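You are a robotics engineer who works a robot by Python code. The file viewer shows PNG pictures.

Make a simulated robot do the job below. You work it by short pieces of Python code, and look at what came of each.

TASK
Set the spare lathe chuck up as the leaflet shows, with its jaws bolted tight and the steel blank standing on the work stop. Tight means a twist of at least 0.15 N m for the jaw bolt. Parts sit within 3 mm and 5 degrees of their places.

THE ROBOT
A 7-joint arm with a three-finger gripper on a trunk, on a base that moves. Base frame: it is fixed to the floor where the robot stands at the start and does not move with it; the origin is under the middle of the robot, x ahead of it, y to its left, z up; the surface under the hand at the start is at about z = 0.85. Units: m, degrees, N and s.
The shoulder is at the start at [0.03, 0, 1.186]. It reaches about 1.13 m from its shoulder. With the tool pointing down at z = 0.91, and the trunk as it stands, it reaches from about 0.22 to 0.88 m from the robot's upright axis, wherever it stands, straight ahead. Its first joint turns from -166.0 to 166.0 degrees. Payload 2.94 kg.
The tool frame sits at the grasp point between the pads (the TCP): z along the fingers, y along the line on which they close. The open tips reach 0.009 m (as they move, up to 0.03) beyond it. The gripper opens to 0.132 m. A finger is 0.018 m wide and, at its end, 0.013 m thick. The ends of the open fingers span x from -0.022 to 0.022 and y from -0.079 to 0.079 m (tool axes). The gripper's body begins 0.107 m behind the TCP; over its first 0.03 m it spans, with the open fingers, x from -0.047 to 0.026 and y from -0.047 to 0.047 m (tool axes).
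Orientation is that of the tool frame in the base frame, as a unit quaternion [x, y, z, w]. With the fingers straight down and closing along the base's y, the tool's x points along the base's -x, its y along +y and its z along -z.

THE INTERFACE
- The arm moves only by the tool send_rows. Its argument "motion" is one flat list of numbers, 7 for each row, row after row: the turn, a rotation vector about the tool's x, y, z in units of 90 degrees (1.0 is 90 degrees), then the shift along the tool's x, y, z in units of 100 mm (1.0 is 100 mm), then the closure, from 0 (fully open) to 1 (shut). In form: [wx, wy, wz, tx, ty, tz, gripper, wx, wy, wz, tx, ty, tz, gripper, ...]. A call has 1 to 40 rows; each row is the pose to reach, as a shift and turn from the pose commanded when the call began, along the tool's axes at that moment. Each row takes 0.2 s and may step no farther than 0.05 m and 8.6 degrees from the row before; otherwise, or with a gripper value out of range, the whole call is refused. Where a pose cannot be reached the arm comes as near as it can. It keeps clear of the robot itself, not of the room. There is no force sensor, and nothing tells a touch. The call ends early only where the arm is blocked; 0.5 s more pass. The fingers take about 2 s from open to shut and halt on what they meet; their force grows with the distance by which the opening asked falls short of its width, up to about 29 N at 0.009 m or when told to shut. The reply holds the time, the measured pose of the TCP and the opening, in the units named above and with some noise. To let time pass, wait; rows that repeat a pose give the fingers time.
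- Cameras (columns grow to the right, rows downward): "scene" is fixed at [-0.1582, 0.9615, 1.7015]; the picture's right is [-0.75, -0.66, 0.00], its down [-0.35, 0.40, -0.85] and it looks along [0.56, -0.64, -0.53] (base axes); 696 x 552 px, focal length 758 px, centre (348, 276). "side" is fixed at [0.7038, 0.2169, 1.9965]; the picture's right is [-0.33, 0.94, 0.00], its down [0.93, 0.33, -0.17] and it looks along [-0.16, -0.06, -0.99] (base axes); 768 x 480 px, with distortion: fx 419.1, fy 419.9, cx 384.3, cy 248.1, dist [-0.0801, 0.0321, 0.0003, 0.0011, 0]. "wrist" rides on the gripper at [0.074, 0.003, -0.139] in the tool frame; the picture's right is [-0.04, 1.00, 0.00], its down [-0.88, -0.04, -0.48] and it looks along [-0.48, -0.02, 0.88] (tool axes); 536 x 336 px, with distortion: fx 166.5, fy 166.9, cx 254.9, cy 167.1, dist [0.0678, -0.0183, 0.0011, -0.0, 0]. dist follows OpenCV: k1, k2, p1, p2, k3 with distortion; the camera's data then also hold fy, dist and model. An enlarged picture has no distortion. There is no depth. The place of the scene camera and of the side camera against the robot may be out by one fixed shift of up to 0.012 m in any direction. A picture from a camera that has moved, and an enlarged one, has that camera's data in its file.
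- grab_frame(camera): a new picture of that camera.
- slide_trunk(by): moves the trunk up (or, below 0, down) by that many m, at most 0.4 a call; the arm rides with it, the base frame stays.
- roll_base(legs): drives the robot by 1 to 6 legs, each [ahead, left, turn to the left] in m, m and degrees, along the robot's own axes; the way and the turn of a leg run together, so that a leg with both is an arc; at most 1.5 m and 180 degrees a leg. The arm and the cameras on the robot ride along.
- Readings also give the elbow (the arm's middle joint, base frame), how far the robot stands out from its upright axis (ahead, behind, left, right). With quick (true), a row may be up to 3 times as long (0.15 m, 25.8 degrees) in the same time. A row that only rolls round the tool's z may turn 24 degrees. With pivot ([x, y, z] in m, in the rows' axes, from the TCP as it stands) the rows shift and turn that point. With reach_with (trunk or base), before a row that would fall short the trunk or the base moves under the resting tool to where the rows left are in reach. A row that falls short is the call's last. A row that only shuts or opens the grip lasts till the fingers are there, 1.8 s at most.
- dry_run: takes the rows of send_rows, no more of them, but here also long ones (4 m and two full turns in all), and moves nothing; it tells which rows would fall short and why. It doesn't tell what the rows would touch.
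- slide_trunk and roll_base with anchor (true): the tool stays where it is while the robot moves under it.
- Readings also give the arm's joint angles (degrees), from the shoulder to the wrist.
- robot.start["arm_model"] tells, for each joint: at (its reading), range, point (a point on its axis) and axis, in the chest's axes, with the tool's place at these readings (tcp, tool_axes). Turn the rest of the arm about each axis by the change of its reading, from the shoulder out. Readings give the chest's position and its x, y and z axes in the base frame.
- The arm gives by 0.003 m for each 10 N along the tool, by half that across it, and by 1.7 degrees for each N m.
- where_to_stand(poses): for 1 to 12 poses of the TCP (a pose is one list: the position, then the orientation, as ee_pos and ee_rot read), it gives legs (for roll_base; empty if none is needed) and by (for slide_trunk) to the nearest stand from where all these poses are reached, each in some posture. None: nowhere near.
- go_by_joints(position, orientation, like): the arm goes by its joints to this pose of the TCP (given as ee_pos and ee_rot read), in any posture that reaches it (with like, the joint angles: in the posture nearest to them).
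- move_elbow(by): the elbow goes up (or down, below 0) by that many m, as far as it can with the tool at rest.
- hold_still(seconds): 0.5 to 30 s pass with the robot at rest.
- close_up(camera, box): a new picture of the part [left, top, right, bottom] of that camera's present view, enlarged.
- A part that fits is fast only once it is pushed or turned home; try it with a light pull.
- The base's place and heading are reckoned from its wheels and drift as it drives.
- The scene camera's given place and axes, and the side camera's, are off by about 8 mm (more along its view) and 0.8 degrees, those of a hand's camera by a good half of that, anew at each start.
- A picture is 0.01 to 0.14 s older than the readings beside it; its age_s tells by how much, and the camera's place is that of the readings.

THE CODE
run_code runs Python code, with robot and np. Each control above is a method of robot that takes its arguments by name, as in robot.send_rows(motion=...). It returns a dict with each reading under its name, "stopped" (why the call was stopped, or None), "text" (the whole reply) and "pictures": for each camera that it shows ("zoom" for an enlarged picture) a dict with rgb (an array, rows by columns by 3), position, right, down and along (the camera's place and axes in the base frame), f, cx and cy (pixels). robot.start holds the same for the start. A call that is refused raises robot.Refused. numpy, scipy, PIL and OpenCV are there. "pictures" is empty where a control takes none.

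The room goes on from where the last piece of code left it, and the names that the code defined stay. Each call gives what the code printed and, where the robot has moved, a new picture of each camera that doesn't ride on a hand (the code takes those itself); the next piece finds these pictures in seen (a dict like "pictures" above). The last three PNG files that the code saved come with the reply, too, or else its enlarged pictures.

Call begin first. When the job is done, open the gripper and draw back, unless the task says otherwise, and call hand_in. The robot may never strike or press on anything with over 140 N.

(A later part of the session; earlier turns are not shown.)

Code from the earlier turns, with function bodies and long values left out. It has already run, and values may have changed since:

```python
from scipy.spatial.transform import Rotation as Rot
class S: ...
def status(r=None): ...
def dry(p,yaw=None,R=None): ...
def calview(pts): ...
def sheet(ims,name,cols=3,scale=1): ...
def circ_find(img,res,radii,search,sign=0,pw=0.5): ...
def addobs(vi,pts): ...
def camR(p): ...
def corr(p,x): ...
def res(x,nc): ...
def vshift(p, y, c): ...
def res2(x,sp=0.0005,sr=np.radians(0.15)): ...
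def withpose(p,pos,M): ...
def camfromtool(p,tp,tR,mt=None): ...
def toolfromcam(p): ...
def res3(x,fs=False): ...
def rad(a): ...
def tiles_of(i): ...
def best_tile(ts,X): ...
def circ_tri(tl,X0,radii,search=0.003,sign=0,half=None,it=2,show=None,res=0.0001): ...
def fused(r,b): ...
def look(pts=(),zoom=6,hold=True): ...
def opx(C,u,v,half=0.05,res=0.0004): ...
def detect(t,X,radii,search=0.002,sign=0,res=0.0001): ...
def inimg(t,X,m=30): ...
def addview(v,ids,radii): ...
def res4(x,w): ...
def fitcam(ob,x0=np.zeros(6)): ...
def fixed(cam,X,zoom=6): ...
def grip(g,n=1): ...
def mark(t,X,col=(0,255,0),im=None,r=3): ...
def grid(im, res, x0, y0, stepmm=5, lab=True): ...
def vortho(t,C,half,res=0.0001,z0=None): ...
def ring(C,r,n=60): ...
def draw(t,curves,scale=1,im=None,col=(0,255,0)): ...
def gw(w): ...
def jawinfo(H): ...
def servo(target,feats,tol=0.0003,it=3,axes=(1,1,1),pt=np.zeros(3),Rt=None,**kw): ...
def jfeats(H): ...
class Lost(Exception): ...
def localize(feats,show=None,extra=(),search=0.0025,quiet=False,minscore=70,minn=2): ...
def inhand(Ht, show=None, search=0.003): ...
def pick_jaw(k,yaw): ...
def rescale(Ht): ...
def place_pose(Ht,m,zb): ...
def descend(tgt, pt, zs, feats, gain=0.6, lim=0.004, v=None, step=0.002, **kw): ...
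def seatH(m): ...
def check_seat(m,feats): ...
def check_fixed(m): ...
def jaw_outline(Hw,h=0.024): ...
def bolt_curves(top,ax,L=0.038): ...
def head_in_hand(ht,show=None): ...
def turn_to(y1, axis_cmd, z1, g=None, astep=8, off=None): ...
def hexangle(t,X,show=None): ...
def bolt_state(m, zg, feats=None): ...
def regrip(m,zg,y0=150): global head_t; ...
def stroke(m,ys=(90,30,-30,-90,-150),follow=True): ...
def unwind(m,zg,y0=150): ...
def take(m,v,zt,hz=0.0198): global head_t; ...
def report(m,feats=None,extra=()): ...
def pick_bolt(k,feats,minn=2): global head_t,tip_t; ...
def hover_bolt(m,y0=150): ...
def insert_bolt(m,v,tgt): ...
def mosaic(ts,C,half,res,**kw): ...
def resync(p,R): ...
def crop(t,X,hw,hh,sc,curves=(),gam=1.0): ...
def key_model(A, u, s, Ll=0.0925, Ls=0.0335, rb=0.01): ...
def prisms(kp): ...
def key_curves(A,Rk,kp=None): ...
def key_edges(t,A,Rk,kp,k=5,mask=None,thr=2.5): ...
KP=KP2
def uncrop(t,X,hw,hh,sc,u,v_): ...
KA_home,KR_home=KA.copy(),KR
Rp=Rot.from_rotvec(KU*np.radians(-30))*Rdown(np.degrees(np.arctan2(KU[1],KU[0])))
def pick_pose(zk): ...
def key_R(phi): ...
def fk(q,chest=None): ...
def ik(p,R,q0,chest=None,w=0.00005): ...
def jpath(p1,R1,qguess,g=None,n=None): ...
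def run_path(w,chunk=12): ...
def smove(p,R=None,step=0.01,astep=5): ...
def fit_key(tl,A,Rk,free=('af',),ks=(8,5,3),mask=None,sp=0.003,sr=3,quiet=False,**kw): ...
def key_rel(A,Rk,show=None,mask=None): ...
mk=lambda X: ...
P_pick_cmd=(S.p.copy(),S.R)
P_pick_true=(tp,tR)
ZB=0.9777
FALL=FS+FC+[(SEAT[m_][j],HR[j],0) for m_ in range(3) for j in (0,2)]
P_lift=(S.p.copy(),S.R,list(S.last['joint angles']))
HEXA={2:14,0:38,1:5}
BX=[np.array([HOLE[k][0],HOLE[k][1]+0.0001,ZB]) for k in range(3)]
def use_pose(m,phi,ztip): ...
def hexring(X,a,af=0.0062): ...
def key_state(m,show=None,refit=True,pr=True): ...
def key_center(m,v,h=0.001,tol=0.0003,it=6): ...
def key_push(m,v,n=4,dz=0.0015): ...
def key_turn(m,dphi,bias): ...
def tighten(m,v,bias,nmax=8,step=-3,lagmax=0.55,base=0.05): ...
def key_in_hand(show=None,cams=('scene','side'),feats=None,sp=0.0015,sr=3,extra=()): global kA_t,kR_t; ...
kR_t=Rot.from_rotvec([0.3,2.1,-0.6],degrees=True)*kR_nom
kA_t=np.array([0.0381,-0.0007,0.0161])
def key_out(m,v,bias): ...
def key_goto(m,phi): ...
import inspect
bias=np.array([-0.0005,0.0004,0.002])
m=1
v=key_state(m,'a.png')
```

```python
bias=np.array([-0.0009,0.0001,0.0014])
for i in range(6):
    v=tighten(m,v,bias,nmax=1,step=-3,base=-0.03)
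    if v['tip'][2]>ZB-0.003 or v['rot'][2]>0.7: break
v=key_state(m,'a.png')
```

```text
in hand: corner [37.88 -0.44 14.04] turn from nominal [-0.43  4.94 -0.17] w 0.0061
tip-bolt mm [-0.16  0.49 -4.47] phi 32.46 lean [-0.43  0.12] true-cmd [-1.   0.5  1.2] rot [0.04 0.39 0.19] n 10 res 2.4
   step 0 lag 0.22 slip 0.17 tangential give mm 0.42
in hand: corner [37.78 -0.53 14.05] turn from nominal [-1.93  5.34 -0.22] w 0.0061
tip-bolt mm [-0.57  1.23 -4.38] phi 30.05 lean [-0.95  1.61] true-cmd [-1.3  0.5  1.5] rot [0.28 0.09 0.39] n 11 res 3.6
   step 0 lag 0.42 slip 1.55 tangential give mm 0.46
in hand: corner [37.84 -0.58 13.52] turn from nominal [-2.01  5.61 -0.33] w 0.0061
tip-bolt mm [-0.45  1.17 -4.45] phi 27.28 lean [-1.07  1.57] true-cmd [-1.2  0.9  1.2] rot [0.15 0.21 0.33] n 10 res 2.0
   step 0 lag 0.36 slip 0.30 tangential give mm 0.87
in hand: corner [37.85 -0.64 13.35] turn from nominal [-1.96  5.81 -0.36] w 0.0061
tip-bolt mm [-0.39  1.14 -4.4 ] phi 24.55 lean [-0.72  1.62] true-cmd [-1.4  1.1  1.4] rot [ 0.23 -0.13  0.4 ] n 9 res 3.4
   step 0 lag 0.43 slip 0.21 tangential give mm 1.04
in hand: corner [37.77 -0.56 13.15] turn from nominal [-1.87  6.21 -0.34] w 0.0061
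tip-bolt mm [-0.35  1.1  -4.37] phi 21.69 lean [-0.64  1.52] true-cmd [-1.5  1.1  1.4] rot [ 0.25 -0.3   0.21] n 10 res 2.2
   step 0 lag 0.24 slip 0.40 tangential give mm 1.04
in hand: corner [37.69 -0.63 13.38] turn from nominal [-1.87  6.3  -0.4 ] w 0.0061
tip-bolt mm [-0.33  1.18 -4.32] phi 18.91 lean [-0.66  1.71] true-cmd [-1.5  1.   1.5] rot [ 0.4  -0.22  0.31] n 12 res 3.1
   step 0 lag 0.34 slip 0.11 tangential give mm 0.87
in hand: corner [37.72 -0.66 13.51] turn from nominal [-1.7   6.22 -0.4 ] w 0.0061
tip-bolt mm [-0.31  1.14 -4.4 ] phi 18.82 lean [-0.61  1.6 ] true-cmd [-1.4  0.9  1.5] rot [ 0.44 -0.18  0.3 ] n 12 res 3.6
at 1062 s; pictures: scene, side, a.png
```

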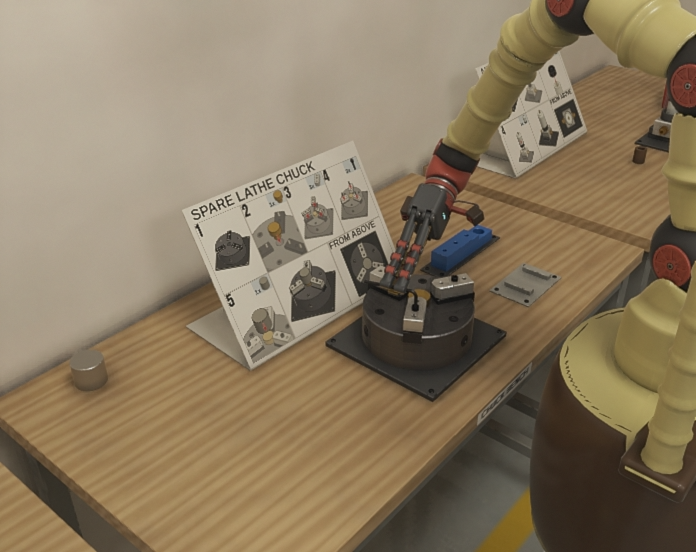

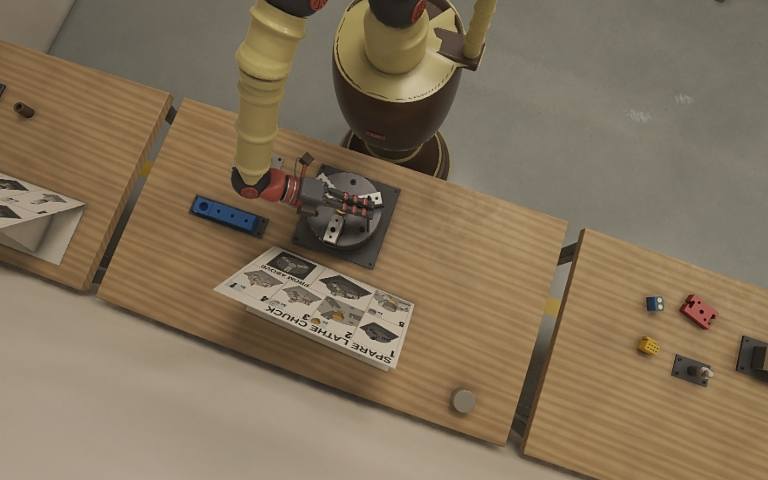

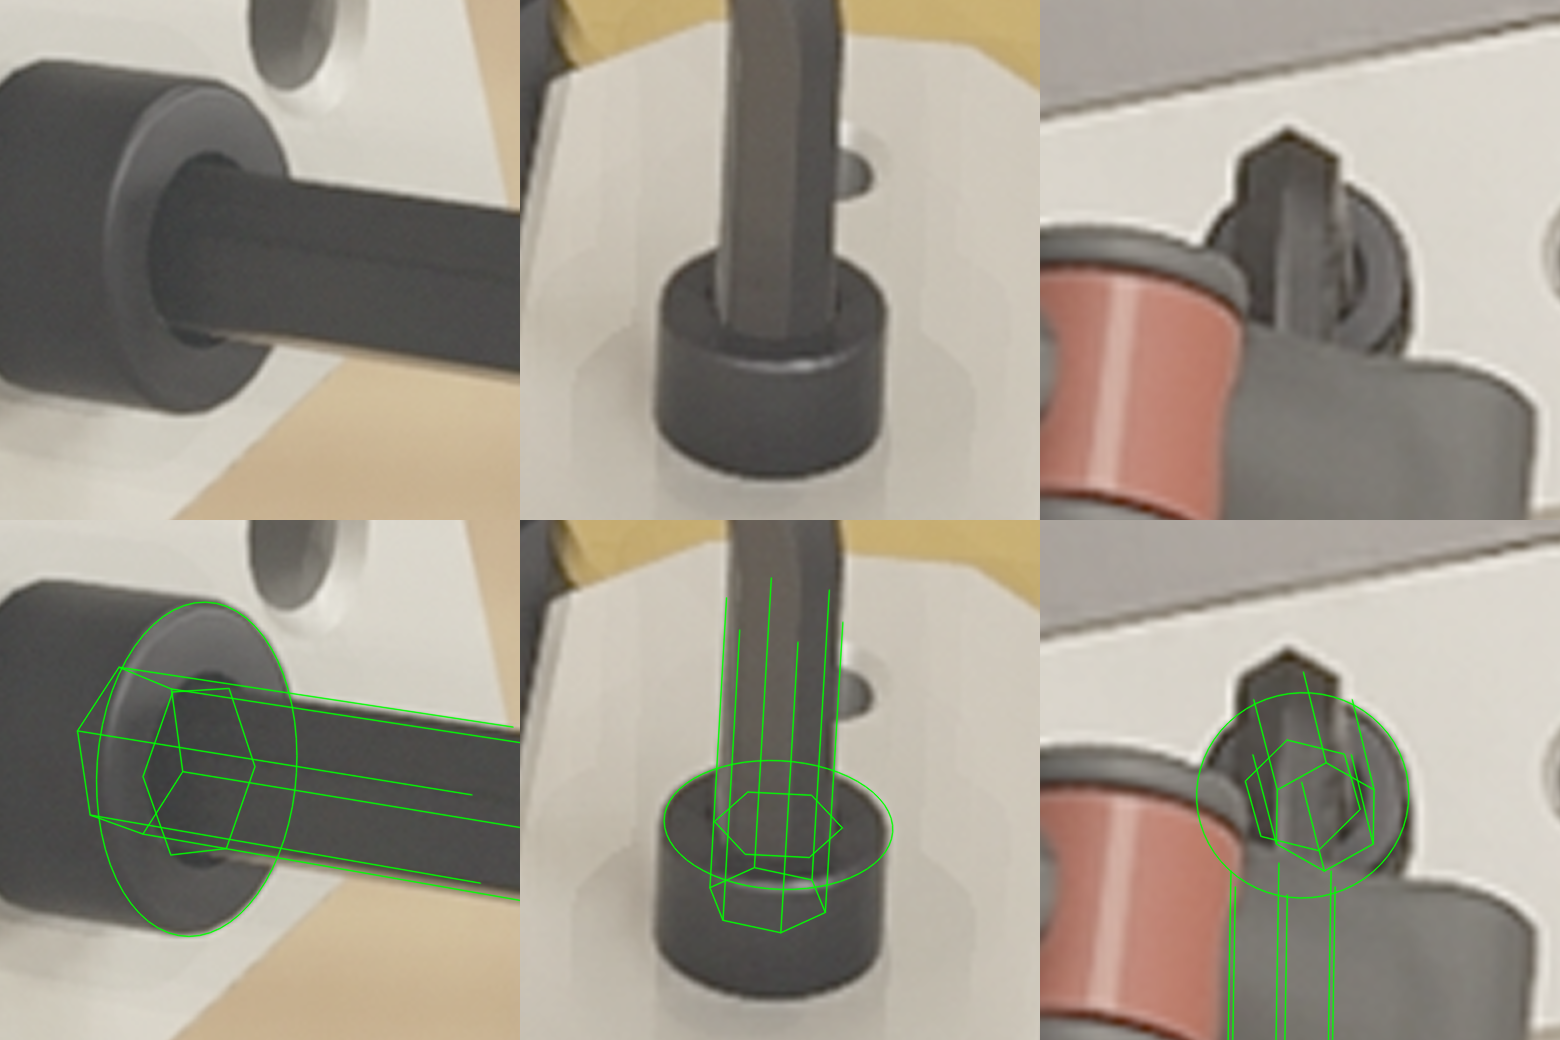

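```python
def give(v):
    F_=-((v['T'][0]-S.p-bias)); r_=v['T'][0]-BX[m]
    return -(np.cross(r_,F_)[2])/np.linalg.norm(r_[:2])*1000
for i in range(6):
    v=tighten(m,v,bias,nmax=1,step=-3,base=-0.03)
    if v['tip'][2]>ZB-0.003 or v['rot'][2]>0.7 or give(v)>1.8: break
v=key_state(m,'a.png'); status()
```

```text
in hand: corner [37.77 -0.64 13.27] turn from nominal [-1.76  6.39 -0.36] w 0.0061
tip-bolt mm [-0.22  0.95 -4.38] phi 16.06 lean [-0.72  1.63] true-cmd [-1.2  1.   1.3] rot [ 0.41 -0.13  0.41] n 12 res 2.9
   step 0 lag 0.44 slip 0.18 tangential give mm 0.89
in hand: corner [37.75 -0.63 13.16] turn from nominal [-1.58  6.53 -0.38] w 0.0061
tip-bolt mm [-0.16  0.79 -4.36] phi 13.16 lean [-0.82  1.55] true-cmd [-1.   1.   1.2] rot [0.48 0.   0.38] n 12 res 3.3
   step 0 lag 0.41 slip 0.23 tangential give mm 0.86
in hand: corner [37.8  -0.67 12.84] turn from nominal [-1.26  6.92 -0.39] w 0.0061
tip-bolt mm [-0.08  0.56 -4.43] phi 10.69 lean [-0.42  1.08] true-cmd [-1.2  1.5  1.3] rot [ 0.32 -0.49  0.57] n 11 res 2.7
   step 0 lag 0.60 slip 0.50 tangential give mm 1.32
in hand: corner [37.73 -0.71 12.95] turn from nominal [-1.36  6.99 -0.43] w 0.0061
tip-bolt mm [-0.03  0.66 -4.41] phi 7.46 lean [-0.31  1.14] true-cmd [-1.2  1.3  1.5] rot [ 0.22 -0.56  0.26] n 11 res 2.3
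   step 0 lag 0.29 slip 0.13 tangential give mm 1.10
in hand: corner [37.79 -0.76 12.85] turn from nominal [-0.89  7.01 -0.53] w 0.0061
tip-bolt mm [ 0.03  0.51 -4.31] phi 4.56 lean [-0.62  0.93] true-cmd [-0.8  1.4  1.2] rot [ 0.44 -0.12  0.31] n 5 res 1.0
   step 0 lag 0.34 slip 0.49 tangential give mm 1.29
in hand: corner [37.71 -0.62 12.76] turn from nominal [-1.2   7.12 -0.37] w 0.0061
tip-bolt mm [ 0.04  0.66 -4.42] phi 1.57 lean [-0.68  1.3 ] true-cmd [-0.8  1.4  1. ] rot [ 0.46 -0.22  0.29] n 10 res 2.4
   step 0 lag 0.32 slip 0.37 tangential give mm 1.24
in hand: corner [37.7  -0.6  12.73] turn from nominal [-1.28  7.17 -0.33] w 0.0061
tip-bolt mm [ 0.05  0.67 -4.4 ] phi 1.55 lean [-0.73  1.4 ] true-cmd [-0.7  1.3  1. ] rot [ 0.47 -0.22  0.25] n 10 res 2.5
p [0.4705 0.0547 1.0139] err mm [-0.0145  0.5723  0.7977] yaw -3.31 rot err [ 0.55 -0.33  0.28] w 0.0061 J [23.3, 2.1, 58.6, 92.4, 61.6, 71.0, -65.9]
at 1070 s; pictures: scene, side, a.png
```

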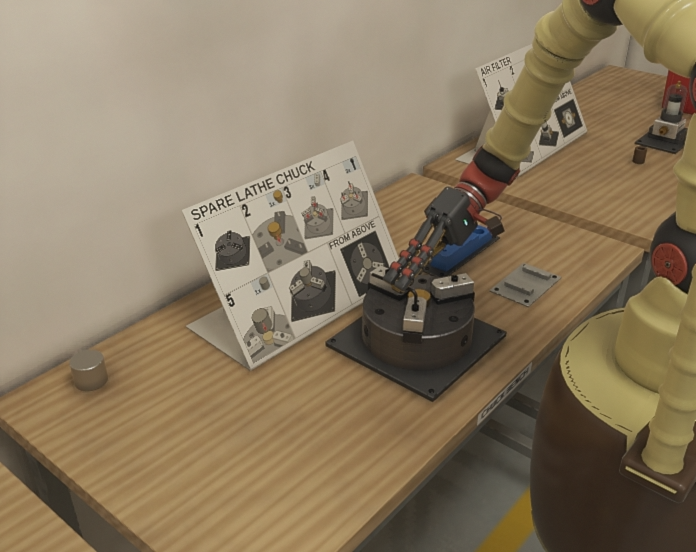

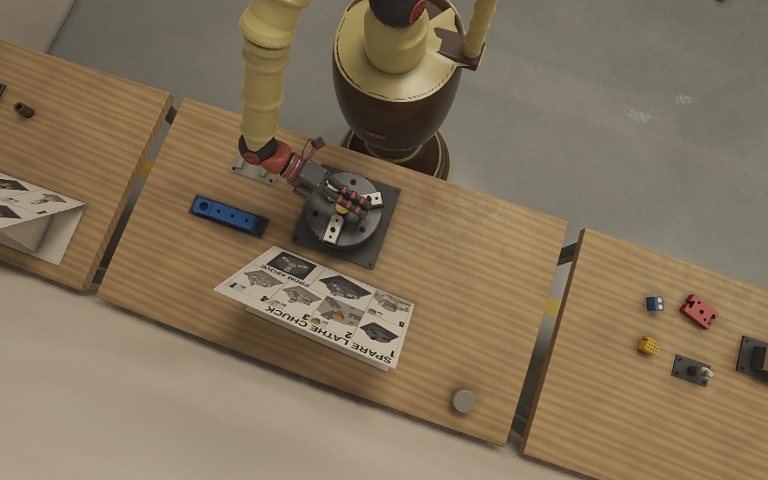

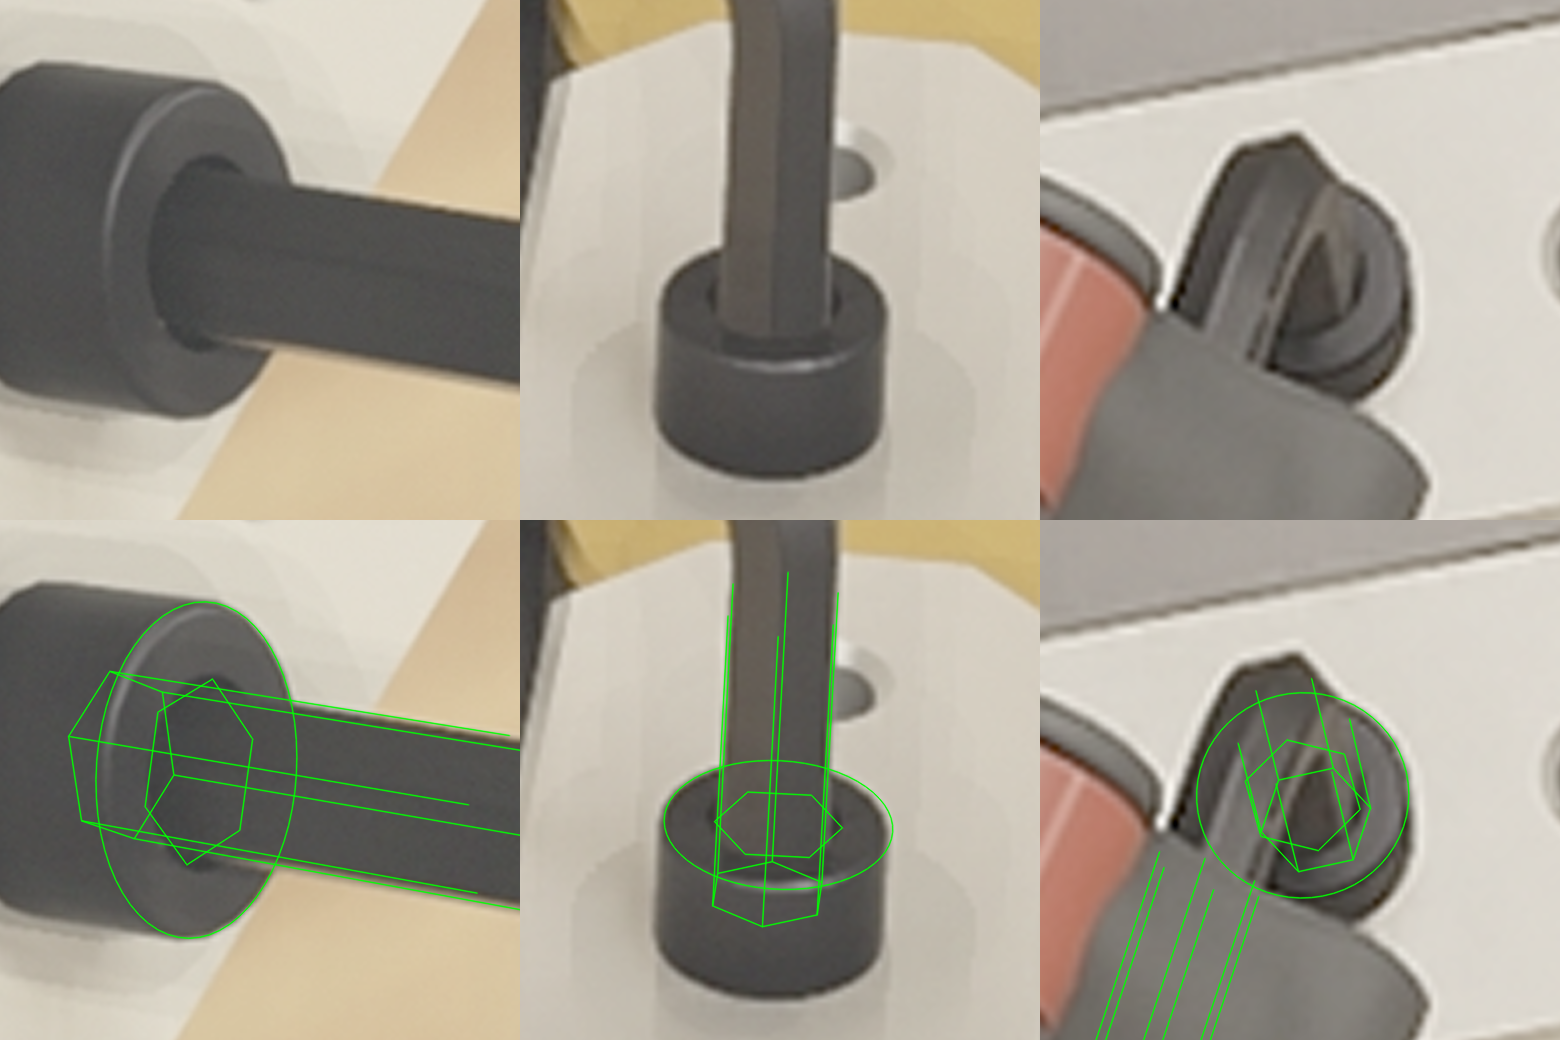

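```python
def twist(v,base=-0.03):
    d=v['T'][0]-S.p-bias; dt=S.R.inv().apply(d); Ft=dt*np.array([10/0.0015,10/0.0015,10/0.003]); F=S.R.apply(Ft)
    r_=v['T'][0]-BX[m]
    return np.cross(r_,F)[2], (v['rot'][2]-base)/1.7
print(twist(v))
Ri=Rot.from_euler('z',-18,degrees=True); c=BX[m]-bias
print(dry(c+Ri.apply(S.p-c),R=Ri*S.R))
for i in range(4):
    v=tighten(m,v,bias,nmax=1,step=-3,base=-0.03); print('      twist',np.round(twist(v),2))
    if v['tip'][2]>ZB-0.003 or v['rot'][2]>0.7 or give(v)>1.8: break
v=key_state(m,'a.png'); status()
```

```text
(np.float64(0.17220743743280398), np.float64(0.16222168689395497))
every row is in reach
in hand: corner [37.7  -0.73 12.62] turn from nominal [-1.67  7.24 -0.45] w 0.0061
tip-bolt mm [ 0.06  0.75 -4.5 ] phi -1.23 lean [-0.64  1.54] true-cmd [-0.6  1.6  1. ] rot [ 0.19 -0.17  0.34] n 9 res 2.9
   step 0 lag 0.37 slip 0.41 tangential give mm 1.44
      twist [0.21 0.22]
in hand: corner [37.67 -0.72 12.48] turn from nominal [-1.26  7.6  -0.44] w 0.0061
tip-bolt mm [ 0.13  0.66 -4.39] phi -3.77 lean [-0.46  1.26] true-cmd [-0.6  1.9  1.2] rot [ 0.26 -0.51  0.5 ] n 8 res 1.4
   step 0 lag 0.53 slip 0.55 tangential give mm 1.71
      twist [0.27 0.31]
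in hand: corner [37.72 -0.75 12.19] turn from nominal [-1.13  7.79 -0.52] w 0.0061
tip-bolt mm [ 0.16  0.57 -4.48] phi -6.40 lean [-0.48  1.3 ] true-cmd [-0.3  2.1  0.9] rot [ 0.38 -0.5   0.67] n 11 res 4.7
   step 0 lag 0.70 slip 0.24 tangential give mm 2.02
      twist [0.3  0.41]
in hand: corner [37.73 -0.75 12.18] turn from nominal [-1.11  7.78 -0.5 ] w 0.0061
tip-bolt mm [ 0.14  0.54 -4.5 ] phi -6.46 lean [-0.5   1.31] true-cmd [-0.3  2.   0.9] rot [ 0.41 -0.5   0.63] n 11 res 4.3
p [0.4673 0.0495 1.0123] err mm [-0.3843  0.9125 -0.8023] yaw -11.82 rot err [ 0.4  -0.6   0.66] w 0.0061 J [25.3, -2.3, 60.7, 97.1, 68.1, 67.3, -67.1]
at 1074 s; pictures: scene, side, a.png
```

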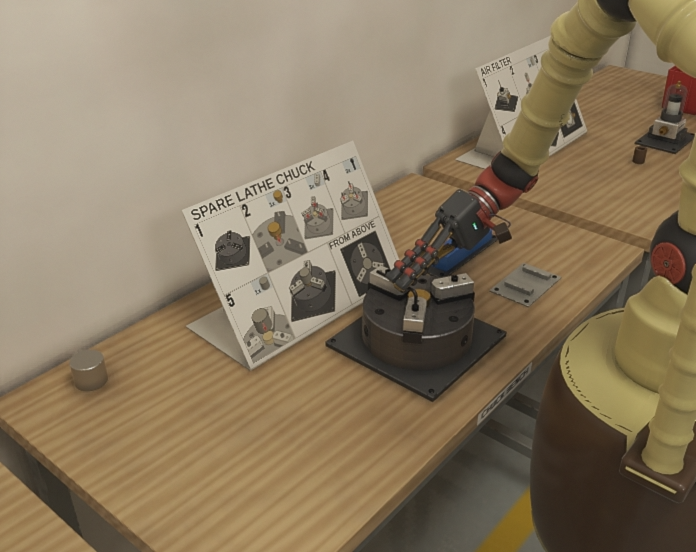

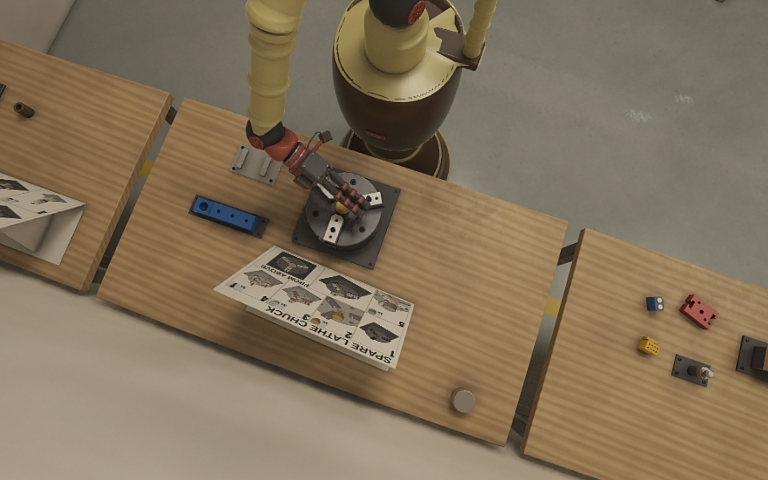

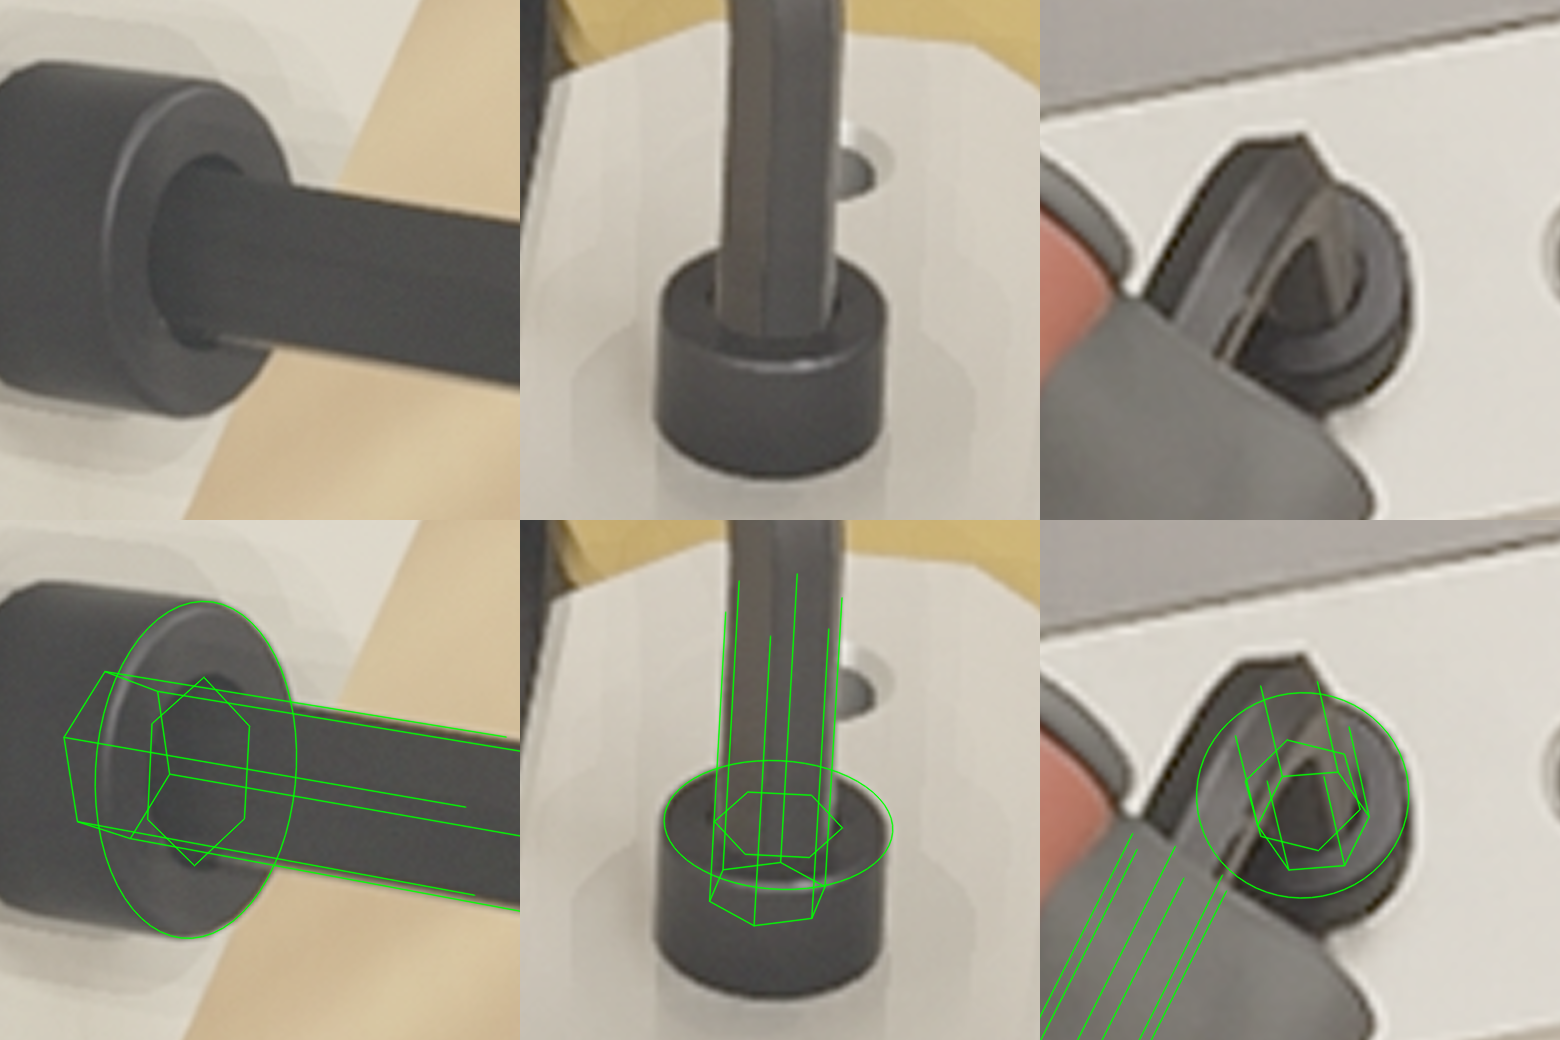

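```python
HEXA[m]=(v['phi']+90+3.5)%60
key_turn(m,1.0,bias); v=key_state(m)
v=key_out(m,v,bias); print(HEXA)
```

```text
in hand: corner [37.73 -0.55 12.17] turn from nominal [-1.49  7.77 -0.19] w 0.0061
tip-bolt mm [ 0.09  0.59 -4.46] phi -6.04 lean [-0.89  1.62] true-cmd [-0.3  1.6  0.6] rot [ 0.31 -0.31  0.2 ] n 11 res 3.3
in hand: corner [37.74 -0.27 12.34] turn from nominal [-1.99  7.62  0.25] w 0.0061
tip-bolt mm [ 0.08  0.66 -4.35] phi -5.14 lean [-1.5  2.2] true-cmd [-0.1  0.8  0.3] rot [ 0.38  0.05 -0.17] n 11 res 3.6
in hand: corner [37.71 -0.19 12.53] turn from nominal [-2.67  7.54  0.42] w 0.0061
tip-bolt mm [ 0.04  0.67 -4.36] phi -3.63 lean [-1.57  2.87] true-cmd [-0.2  0.2  0.4] rot [ 0.39  0.04 -0.14] n 9 res 2.0
tip-bolt mm [ 0.04  0.46 -1.87] phi -3.56 lean [-1.53  2.68] true-cmd [-0.2  0.2 -0.1] rot [ 0.19 -0.   -0.07] n 10 res 3.8
tip-bolt mm [ 0.22 -0.54  1.47] phi -3.52 lean [-1.51  2.64] true-cmd [-0.  -0.7  0.3] rot [ 0.16 -0.02 -0.02] n 10 res 2.8
tip-bolt mm [0.1  0.31 4.34] phi -3.48 lean [-1.55  2.61] true-cmd [-0.1  0.2  0.2] rot [0.13 0.02 0.02] n 10 res 2.7
in hand: corner [37.8  -0.37 12.85] turn from nominal [-2.06  7.42  0.18] w 0.0061
tip-bolt mm [-0.03  0.39 12.53] phi -3.51 lean [-1.31  2.  ] true-cmd [-0.3  0.4  0.7] rot [ 0.16 -0.02  0.  ] n 11 res 2.3
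{2: np.float64(50.96930559369609), 0: np.float64(17.80629160061089), 1: np.float64(27.03961530709539)}
at 1084 s; pictures: scene, side, a.png
```

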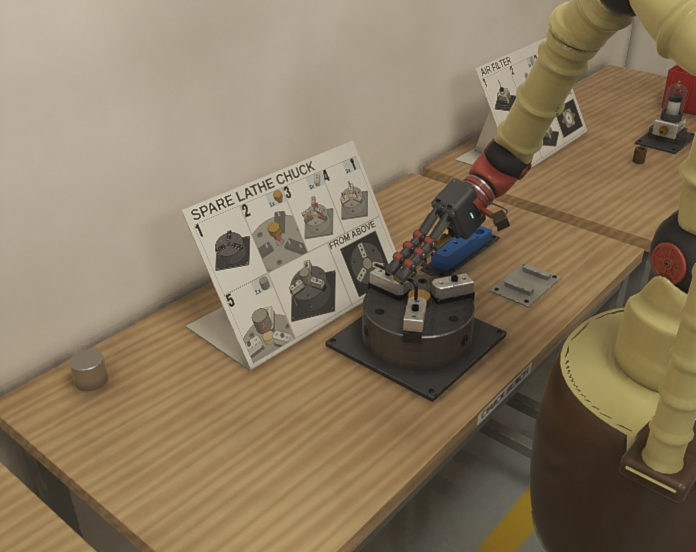

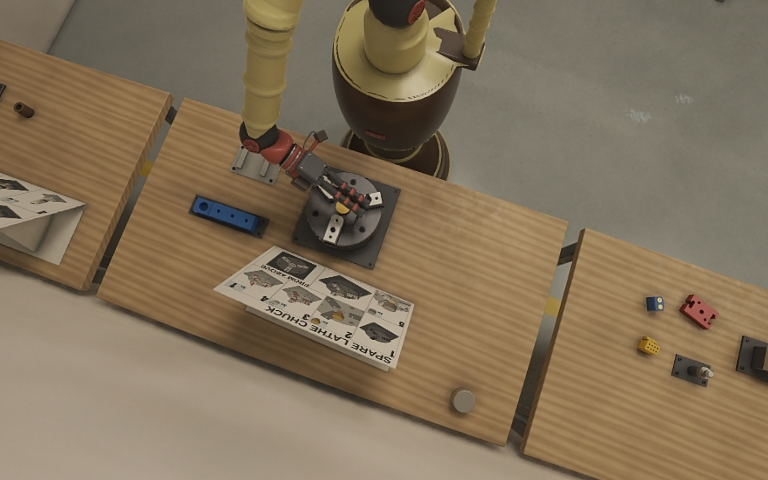

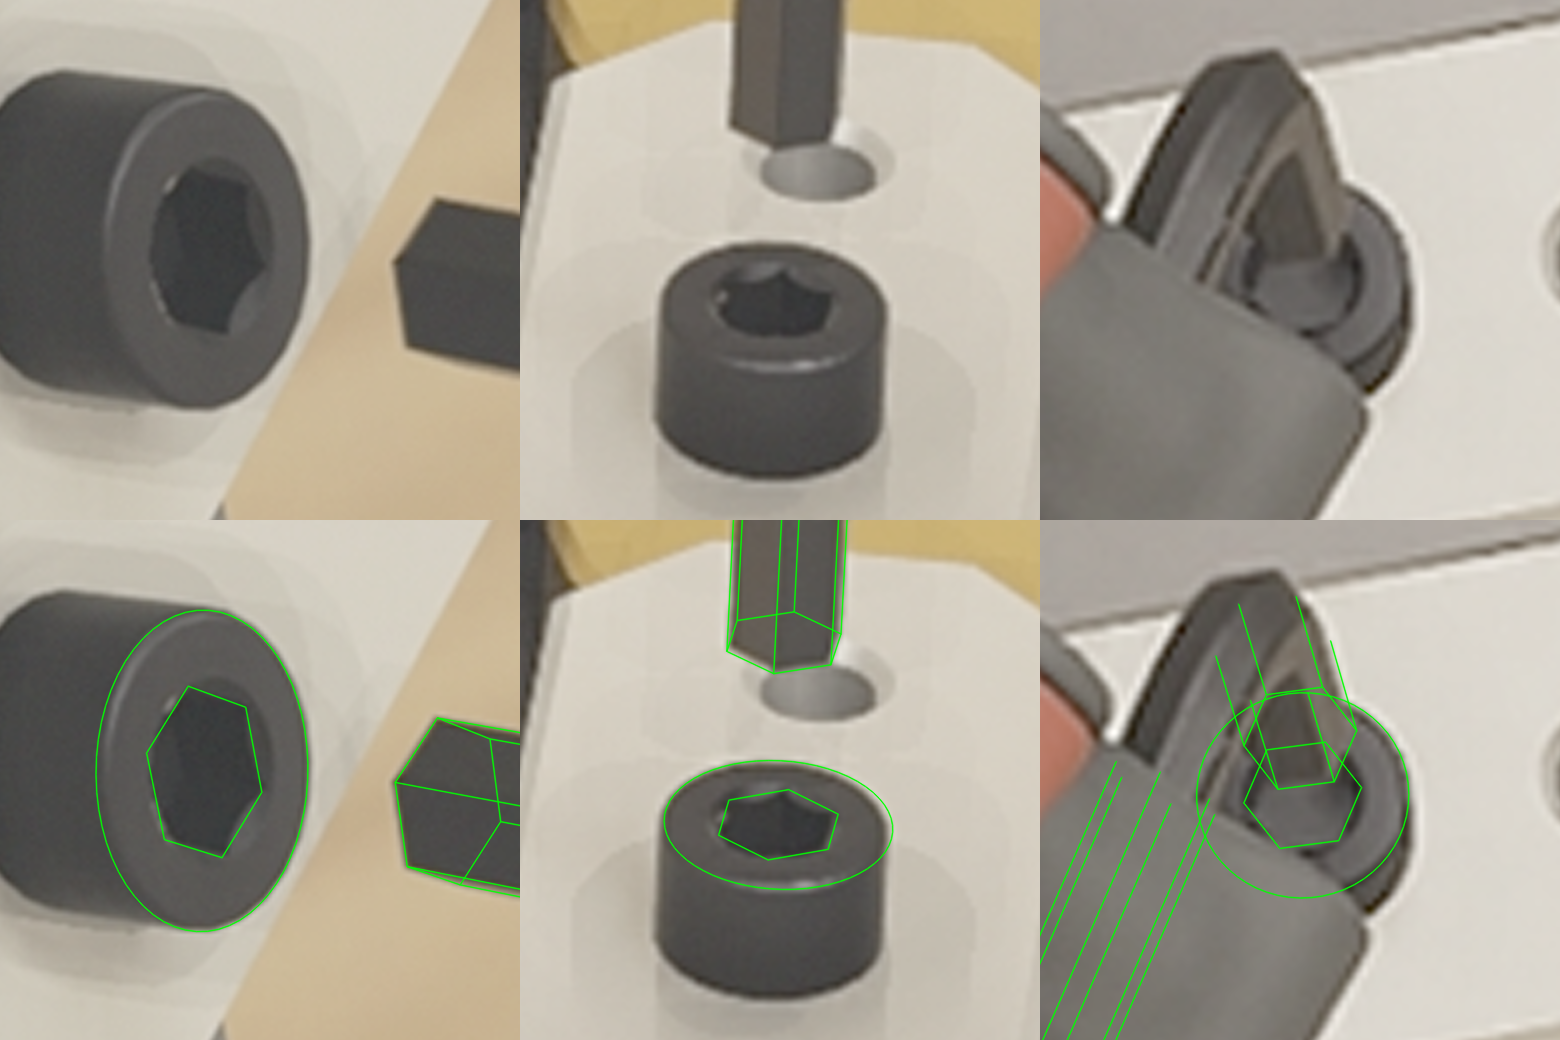

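```python
smove(S.p+[0,0,0.04],step=0.01)
for i in range(2): key_in_hand(feats=FALL,sp=0.0007,sr=2)
key_in_hand('a.png',feats=FALL,sp=0.0007,sr=2)
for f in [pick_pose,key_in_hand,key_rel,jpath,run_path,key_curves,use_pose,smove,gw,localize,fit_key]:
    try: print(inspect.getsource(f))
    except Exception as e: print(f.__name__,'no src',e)
print(KP, KA_home, KR_home.as_matrix().round(3), Rp.as_matrix().round(3), P_pick_cmd, P_lift)
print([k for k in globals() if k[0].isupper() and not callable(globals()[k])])
```

```text
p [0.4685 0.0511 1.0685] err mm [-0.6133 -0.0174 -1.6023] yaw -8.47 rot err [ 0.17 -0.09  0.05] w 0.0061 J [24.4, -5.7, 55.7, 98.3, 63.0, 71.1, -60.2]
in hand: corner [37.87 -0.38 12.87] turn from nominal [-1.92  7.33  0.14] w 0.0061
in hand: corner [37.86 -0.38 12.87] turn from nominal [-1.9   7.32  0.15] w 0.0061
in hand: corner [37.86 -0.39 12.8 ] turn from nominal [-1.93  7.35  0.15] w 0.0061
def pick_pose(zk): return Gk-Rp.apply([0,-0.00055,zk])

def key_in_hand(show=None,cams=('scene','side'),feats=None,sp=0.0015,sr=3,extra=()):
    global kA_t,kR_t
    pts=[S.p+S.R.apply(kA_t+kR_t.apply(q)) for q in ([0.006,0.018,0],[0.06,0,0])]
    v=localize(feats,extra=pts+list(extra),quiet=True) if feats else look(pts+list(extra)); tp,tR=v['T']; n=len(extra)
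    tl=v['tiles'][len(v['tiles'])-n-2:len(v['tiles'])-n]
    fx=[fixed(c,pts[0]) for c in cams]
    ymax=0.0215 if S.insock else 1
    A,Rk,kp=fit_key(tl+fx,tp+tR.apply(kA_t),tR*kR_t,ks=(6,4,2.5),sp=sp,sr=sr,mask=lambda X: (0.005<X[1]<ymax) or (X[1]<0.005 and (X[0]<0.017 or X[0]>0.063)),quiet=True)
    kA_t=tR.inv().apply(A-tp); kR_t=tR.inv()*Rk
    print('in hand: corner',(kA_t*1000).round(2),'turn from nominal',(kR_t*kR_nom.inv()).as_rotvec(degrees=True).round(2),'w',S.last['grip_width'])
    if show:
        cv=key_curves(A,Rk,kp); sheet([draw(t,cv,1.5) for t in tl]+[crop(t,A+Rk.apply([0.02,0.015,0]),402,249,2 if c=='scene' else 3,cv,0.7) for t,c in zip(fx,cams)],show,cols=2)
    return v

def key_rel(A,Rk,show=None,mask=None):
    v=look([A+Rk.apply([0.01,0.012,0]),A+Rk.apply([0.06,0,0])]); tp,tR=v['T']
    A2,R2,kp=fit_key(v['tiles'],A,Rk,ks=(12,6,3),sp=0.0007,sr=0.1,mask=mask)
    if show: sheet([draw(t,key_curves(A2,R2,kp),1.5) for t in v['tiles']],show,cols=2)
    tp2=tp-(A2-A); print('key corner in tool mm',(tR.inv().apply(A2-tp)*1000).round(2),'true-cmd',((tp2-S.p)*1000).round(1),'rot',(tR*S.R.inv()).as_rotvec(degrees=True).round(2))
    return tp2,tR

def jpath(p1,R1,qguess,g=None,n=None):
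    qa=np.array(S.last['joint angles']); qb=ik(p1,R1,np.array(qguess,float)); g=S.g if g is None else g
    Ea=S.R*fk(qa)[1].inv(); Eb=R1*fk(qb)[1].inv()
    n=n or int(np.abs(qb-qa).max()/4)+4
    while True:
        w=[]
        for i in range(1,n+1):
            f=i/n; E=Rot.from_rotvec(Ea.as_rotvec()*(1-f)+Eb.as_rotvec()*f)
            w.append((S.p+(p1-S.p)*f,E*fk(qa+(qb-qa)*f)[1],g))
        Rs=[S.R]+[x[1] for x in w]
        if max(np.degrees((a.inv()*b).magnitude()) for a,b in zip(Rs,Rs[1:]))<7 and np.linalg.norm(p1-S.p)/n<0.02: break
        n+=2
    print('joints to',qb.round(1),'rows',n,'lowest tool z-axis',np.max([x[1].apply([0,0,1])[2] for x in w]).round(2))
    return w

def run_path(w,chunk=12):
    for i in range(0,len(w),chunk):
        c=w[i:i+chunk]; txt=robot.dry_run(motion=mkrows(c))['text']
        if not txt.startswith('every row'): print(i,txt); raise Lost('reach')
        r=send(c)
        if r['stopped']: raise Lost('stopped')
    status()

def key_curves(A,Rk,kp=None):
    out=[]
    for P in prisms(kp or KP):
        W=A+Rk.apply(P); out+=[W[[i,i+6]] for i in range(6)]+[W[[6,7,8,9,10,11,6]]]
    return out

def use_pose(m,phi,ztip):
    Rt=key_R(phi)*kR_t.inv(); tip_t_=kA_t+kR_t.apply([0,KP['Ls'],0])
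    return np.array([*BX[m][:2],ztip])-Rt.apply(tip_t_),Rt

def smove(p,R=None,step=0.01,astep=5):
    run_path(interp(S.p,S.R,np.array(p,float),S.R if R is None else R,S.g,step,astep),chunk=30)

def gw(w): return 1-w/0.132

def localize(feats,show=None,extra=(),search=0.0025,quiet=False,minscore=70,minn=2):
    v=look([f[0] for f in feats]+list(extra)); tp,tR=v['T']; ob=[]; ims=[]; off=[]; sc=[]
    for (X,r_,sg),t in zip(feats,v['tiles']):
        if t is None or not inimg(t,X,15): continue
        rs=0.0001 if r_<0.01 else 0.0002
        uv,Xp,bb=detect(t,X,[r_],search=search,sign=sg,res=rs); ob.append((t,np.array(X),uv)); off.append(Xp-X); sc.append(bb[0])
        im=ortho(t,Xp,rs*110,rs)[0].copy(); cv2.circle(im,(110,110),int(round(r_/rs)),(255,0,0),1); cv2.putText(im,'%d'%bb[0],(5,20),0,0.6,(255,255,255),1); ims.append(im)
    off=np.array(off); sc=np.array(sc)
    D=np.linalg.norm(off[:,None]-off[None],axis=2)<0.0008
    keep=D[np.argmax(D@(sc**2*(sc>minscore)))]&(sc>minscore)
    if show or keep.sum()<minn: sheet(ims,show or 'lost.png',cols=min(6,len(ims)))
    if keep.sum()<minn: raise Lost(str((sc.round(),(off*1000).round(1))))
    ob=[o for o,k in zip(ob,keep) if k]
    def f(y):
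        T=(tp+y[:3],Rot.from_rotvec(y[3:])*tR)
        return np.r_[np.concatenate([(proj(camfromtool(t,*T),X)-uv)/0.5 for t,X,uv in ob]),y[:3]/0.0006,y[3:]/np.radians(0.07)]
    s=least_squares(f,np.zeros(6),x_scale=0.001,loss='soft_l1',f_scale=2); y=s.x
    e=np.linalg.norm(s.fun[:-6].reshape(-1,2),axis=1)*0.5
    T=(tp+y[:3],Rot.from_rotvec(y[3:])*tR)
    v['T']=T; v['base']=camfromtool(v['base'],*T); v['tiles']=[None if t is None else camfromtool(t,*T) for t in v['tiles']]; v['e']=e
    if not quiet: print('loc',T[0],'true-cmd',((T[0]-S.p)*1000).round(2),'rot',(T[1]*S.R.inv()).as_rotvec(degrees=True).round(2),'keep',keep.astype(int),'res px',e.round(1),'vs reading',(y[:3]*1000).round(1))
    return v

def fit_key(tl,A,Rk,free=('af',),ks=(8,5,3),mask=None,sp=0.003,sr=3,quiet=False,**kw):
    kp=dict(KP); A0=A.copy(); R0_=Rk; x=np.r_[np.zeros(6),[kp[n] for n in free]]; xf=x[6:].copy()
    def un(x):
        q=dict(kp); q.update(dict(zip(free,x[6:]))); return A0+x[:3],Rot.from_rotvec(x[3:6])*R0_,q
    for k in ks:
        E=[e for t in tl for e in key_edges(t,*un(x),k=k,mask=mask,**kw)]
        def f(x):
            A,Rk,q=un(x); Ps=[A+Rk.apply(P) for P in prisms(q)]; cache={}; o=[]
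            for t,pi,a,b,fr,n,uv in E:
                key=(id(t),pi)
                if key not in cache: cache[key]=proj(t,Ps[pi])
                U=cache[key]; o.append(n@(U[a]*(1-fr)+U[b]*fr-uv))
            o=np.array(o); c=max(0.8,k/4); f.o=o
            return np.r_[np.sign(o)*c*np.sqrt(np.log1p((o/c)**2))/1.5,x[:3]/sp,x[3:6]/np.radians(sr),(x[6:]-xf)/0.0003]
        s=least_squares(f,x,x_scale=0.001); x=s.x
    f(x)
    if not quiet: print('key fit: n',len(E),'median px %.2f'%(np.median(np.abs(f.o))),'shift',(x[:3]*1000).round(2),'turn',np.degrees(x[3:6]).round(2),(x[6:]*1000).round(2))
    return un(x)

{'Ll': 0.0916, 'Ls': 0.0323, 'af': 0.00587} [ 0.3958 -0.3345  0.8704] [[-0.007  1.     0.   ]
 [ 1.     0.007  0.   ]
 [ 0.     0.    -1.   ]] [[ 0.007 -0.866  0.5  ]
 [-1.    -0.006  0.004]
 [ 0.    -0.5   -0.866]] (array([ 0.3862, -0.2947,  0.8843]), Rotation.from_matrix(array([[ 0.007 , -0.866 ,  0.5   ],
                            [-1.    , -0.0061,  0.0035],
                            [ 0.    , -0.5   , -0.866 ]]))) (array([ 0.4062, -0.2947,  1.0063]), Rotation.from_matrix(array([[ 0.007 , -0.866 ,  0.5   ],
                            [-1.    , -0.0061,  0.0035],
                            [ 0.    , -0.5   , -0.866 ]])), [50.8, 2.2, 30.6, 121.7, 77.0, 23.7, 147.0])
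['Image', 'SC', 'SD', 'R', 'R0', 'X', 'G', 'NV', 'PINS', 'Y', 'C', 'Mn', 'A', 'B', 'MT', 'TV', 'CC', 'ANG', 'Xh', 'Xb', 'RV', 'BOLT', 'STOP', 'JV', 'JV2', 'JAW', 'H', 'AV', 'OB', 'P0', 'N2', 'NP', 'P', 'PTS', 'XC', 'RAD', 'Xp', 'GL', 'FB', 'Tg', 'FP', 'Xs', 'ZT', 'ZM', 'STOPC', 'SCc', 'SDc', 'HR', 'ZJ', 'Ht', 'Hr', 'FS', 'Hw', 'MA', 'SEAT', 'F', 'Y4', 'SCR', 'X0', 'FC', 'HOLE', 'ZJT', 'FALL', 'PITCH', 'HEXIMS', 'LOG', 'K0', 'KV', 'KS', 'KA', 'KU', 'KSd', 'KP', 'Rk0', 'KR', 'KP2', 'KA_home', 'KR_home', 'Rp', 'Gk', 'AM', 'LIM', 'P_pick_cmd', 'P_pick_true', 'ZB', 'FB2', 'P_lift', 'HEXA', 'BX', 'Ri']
at 1087 s; pictures: scene, side, a.png
```

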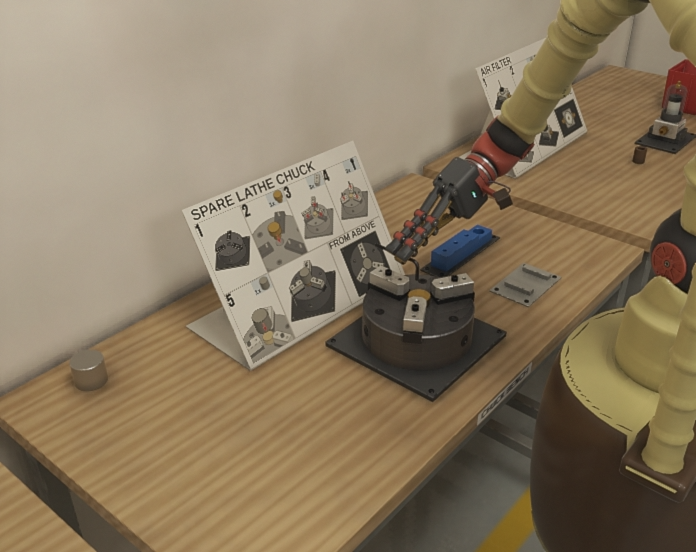

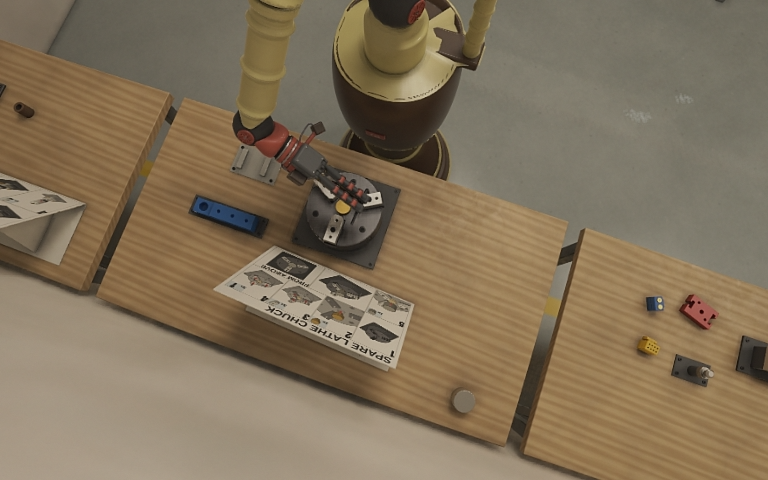

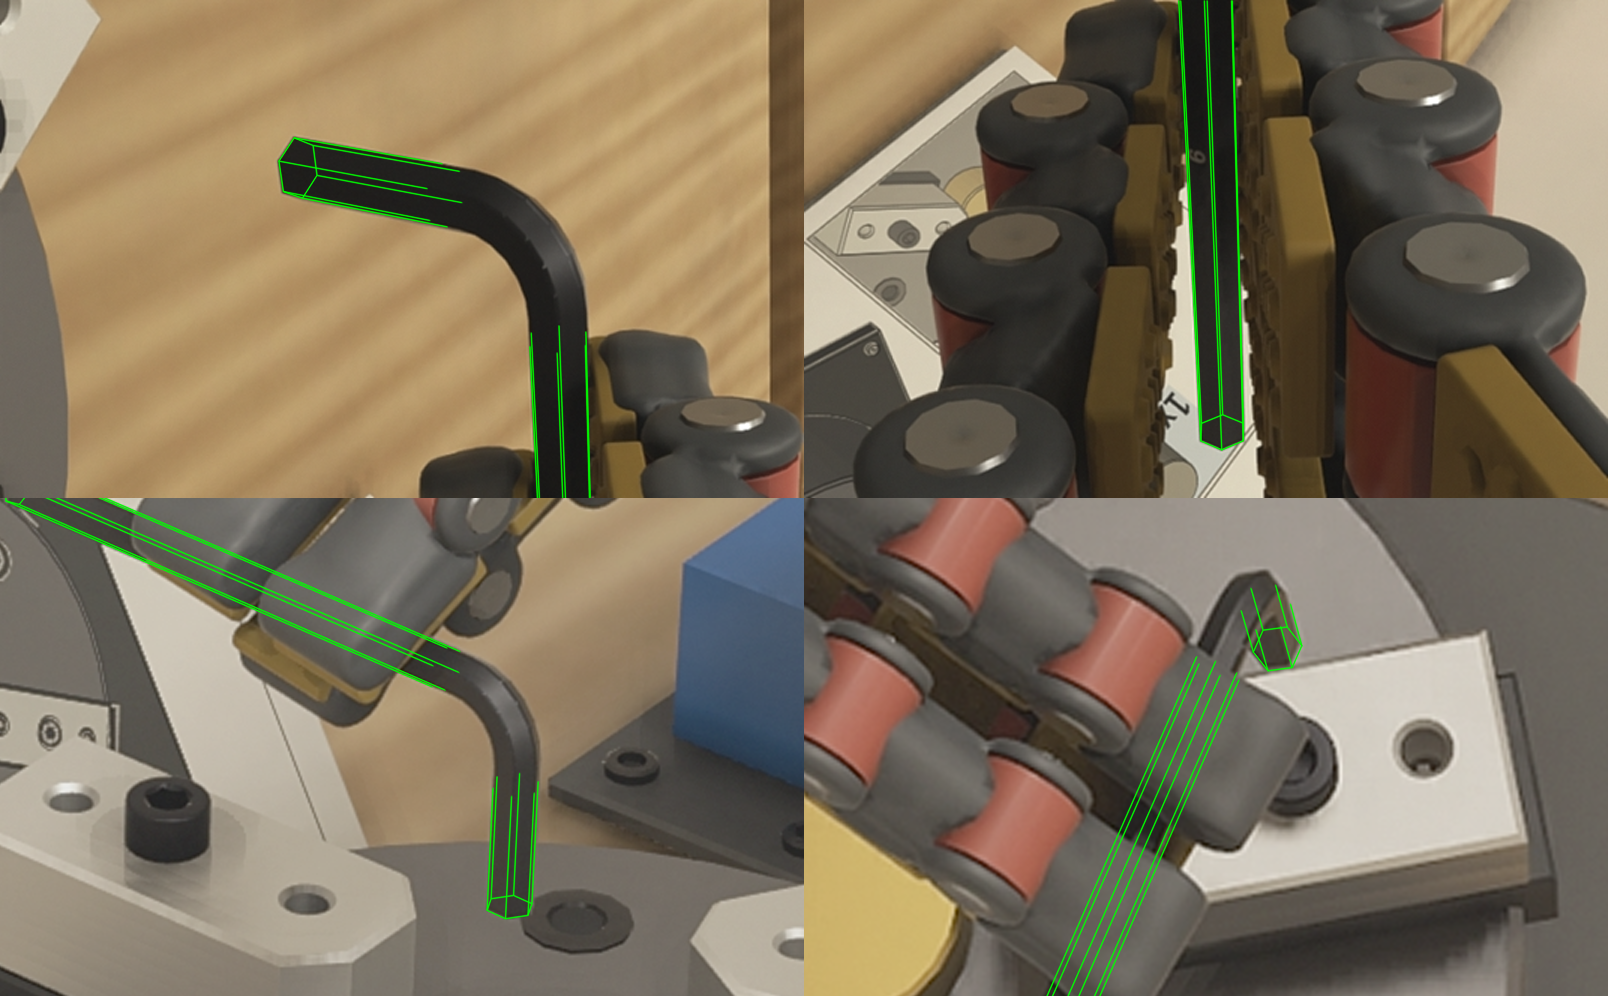

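```python
cv=key_curves(KA_home,KR_home)
Xc=KA_home+[0,0.04,0]
t1=fixed('scene',Xc); t2=fixed('side',Xc)
sheet([draw(t1,cv,1.1),draw(t2,cv,1.1)],'a.png',cols=2)
Rpl=KR_home*kR_t.inv(); ppl=KA_home-Rpl.apply(kA_t)
print(ppl,Rpl.as_matrix().round(3),(Rpl*Rp.inv()).as_rotvec(degrees=True),P_pick_true)
```

```text
[ 0.386  -0.2987  0.8851] [[ 0.075 -0.849  0.524]
 [-0.991 -0.006  0.132]
 [-0.108 -0.529 -0.842]] [ 6.3048 -1.8867  3.8022] (array([ 0.3861, -0.2965,  0.8855]), Rotation.from_matrix(array([[ 0.0075, -0.8659,  0.5001],
                            [-1.    , -0.0064,  0.004 ],
                            [-0.0003, -0.5001, -0.8659]])))
at 1087 s; pictures: a.png
```

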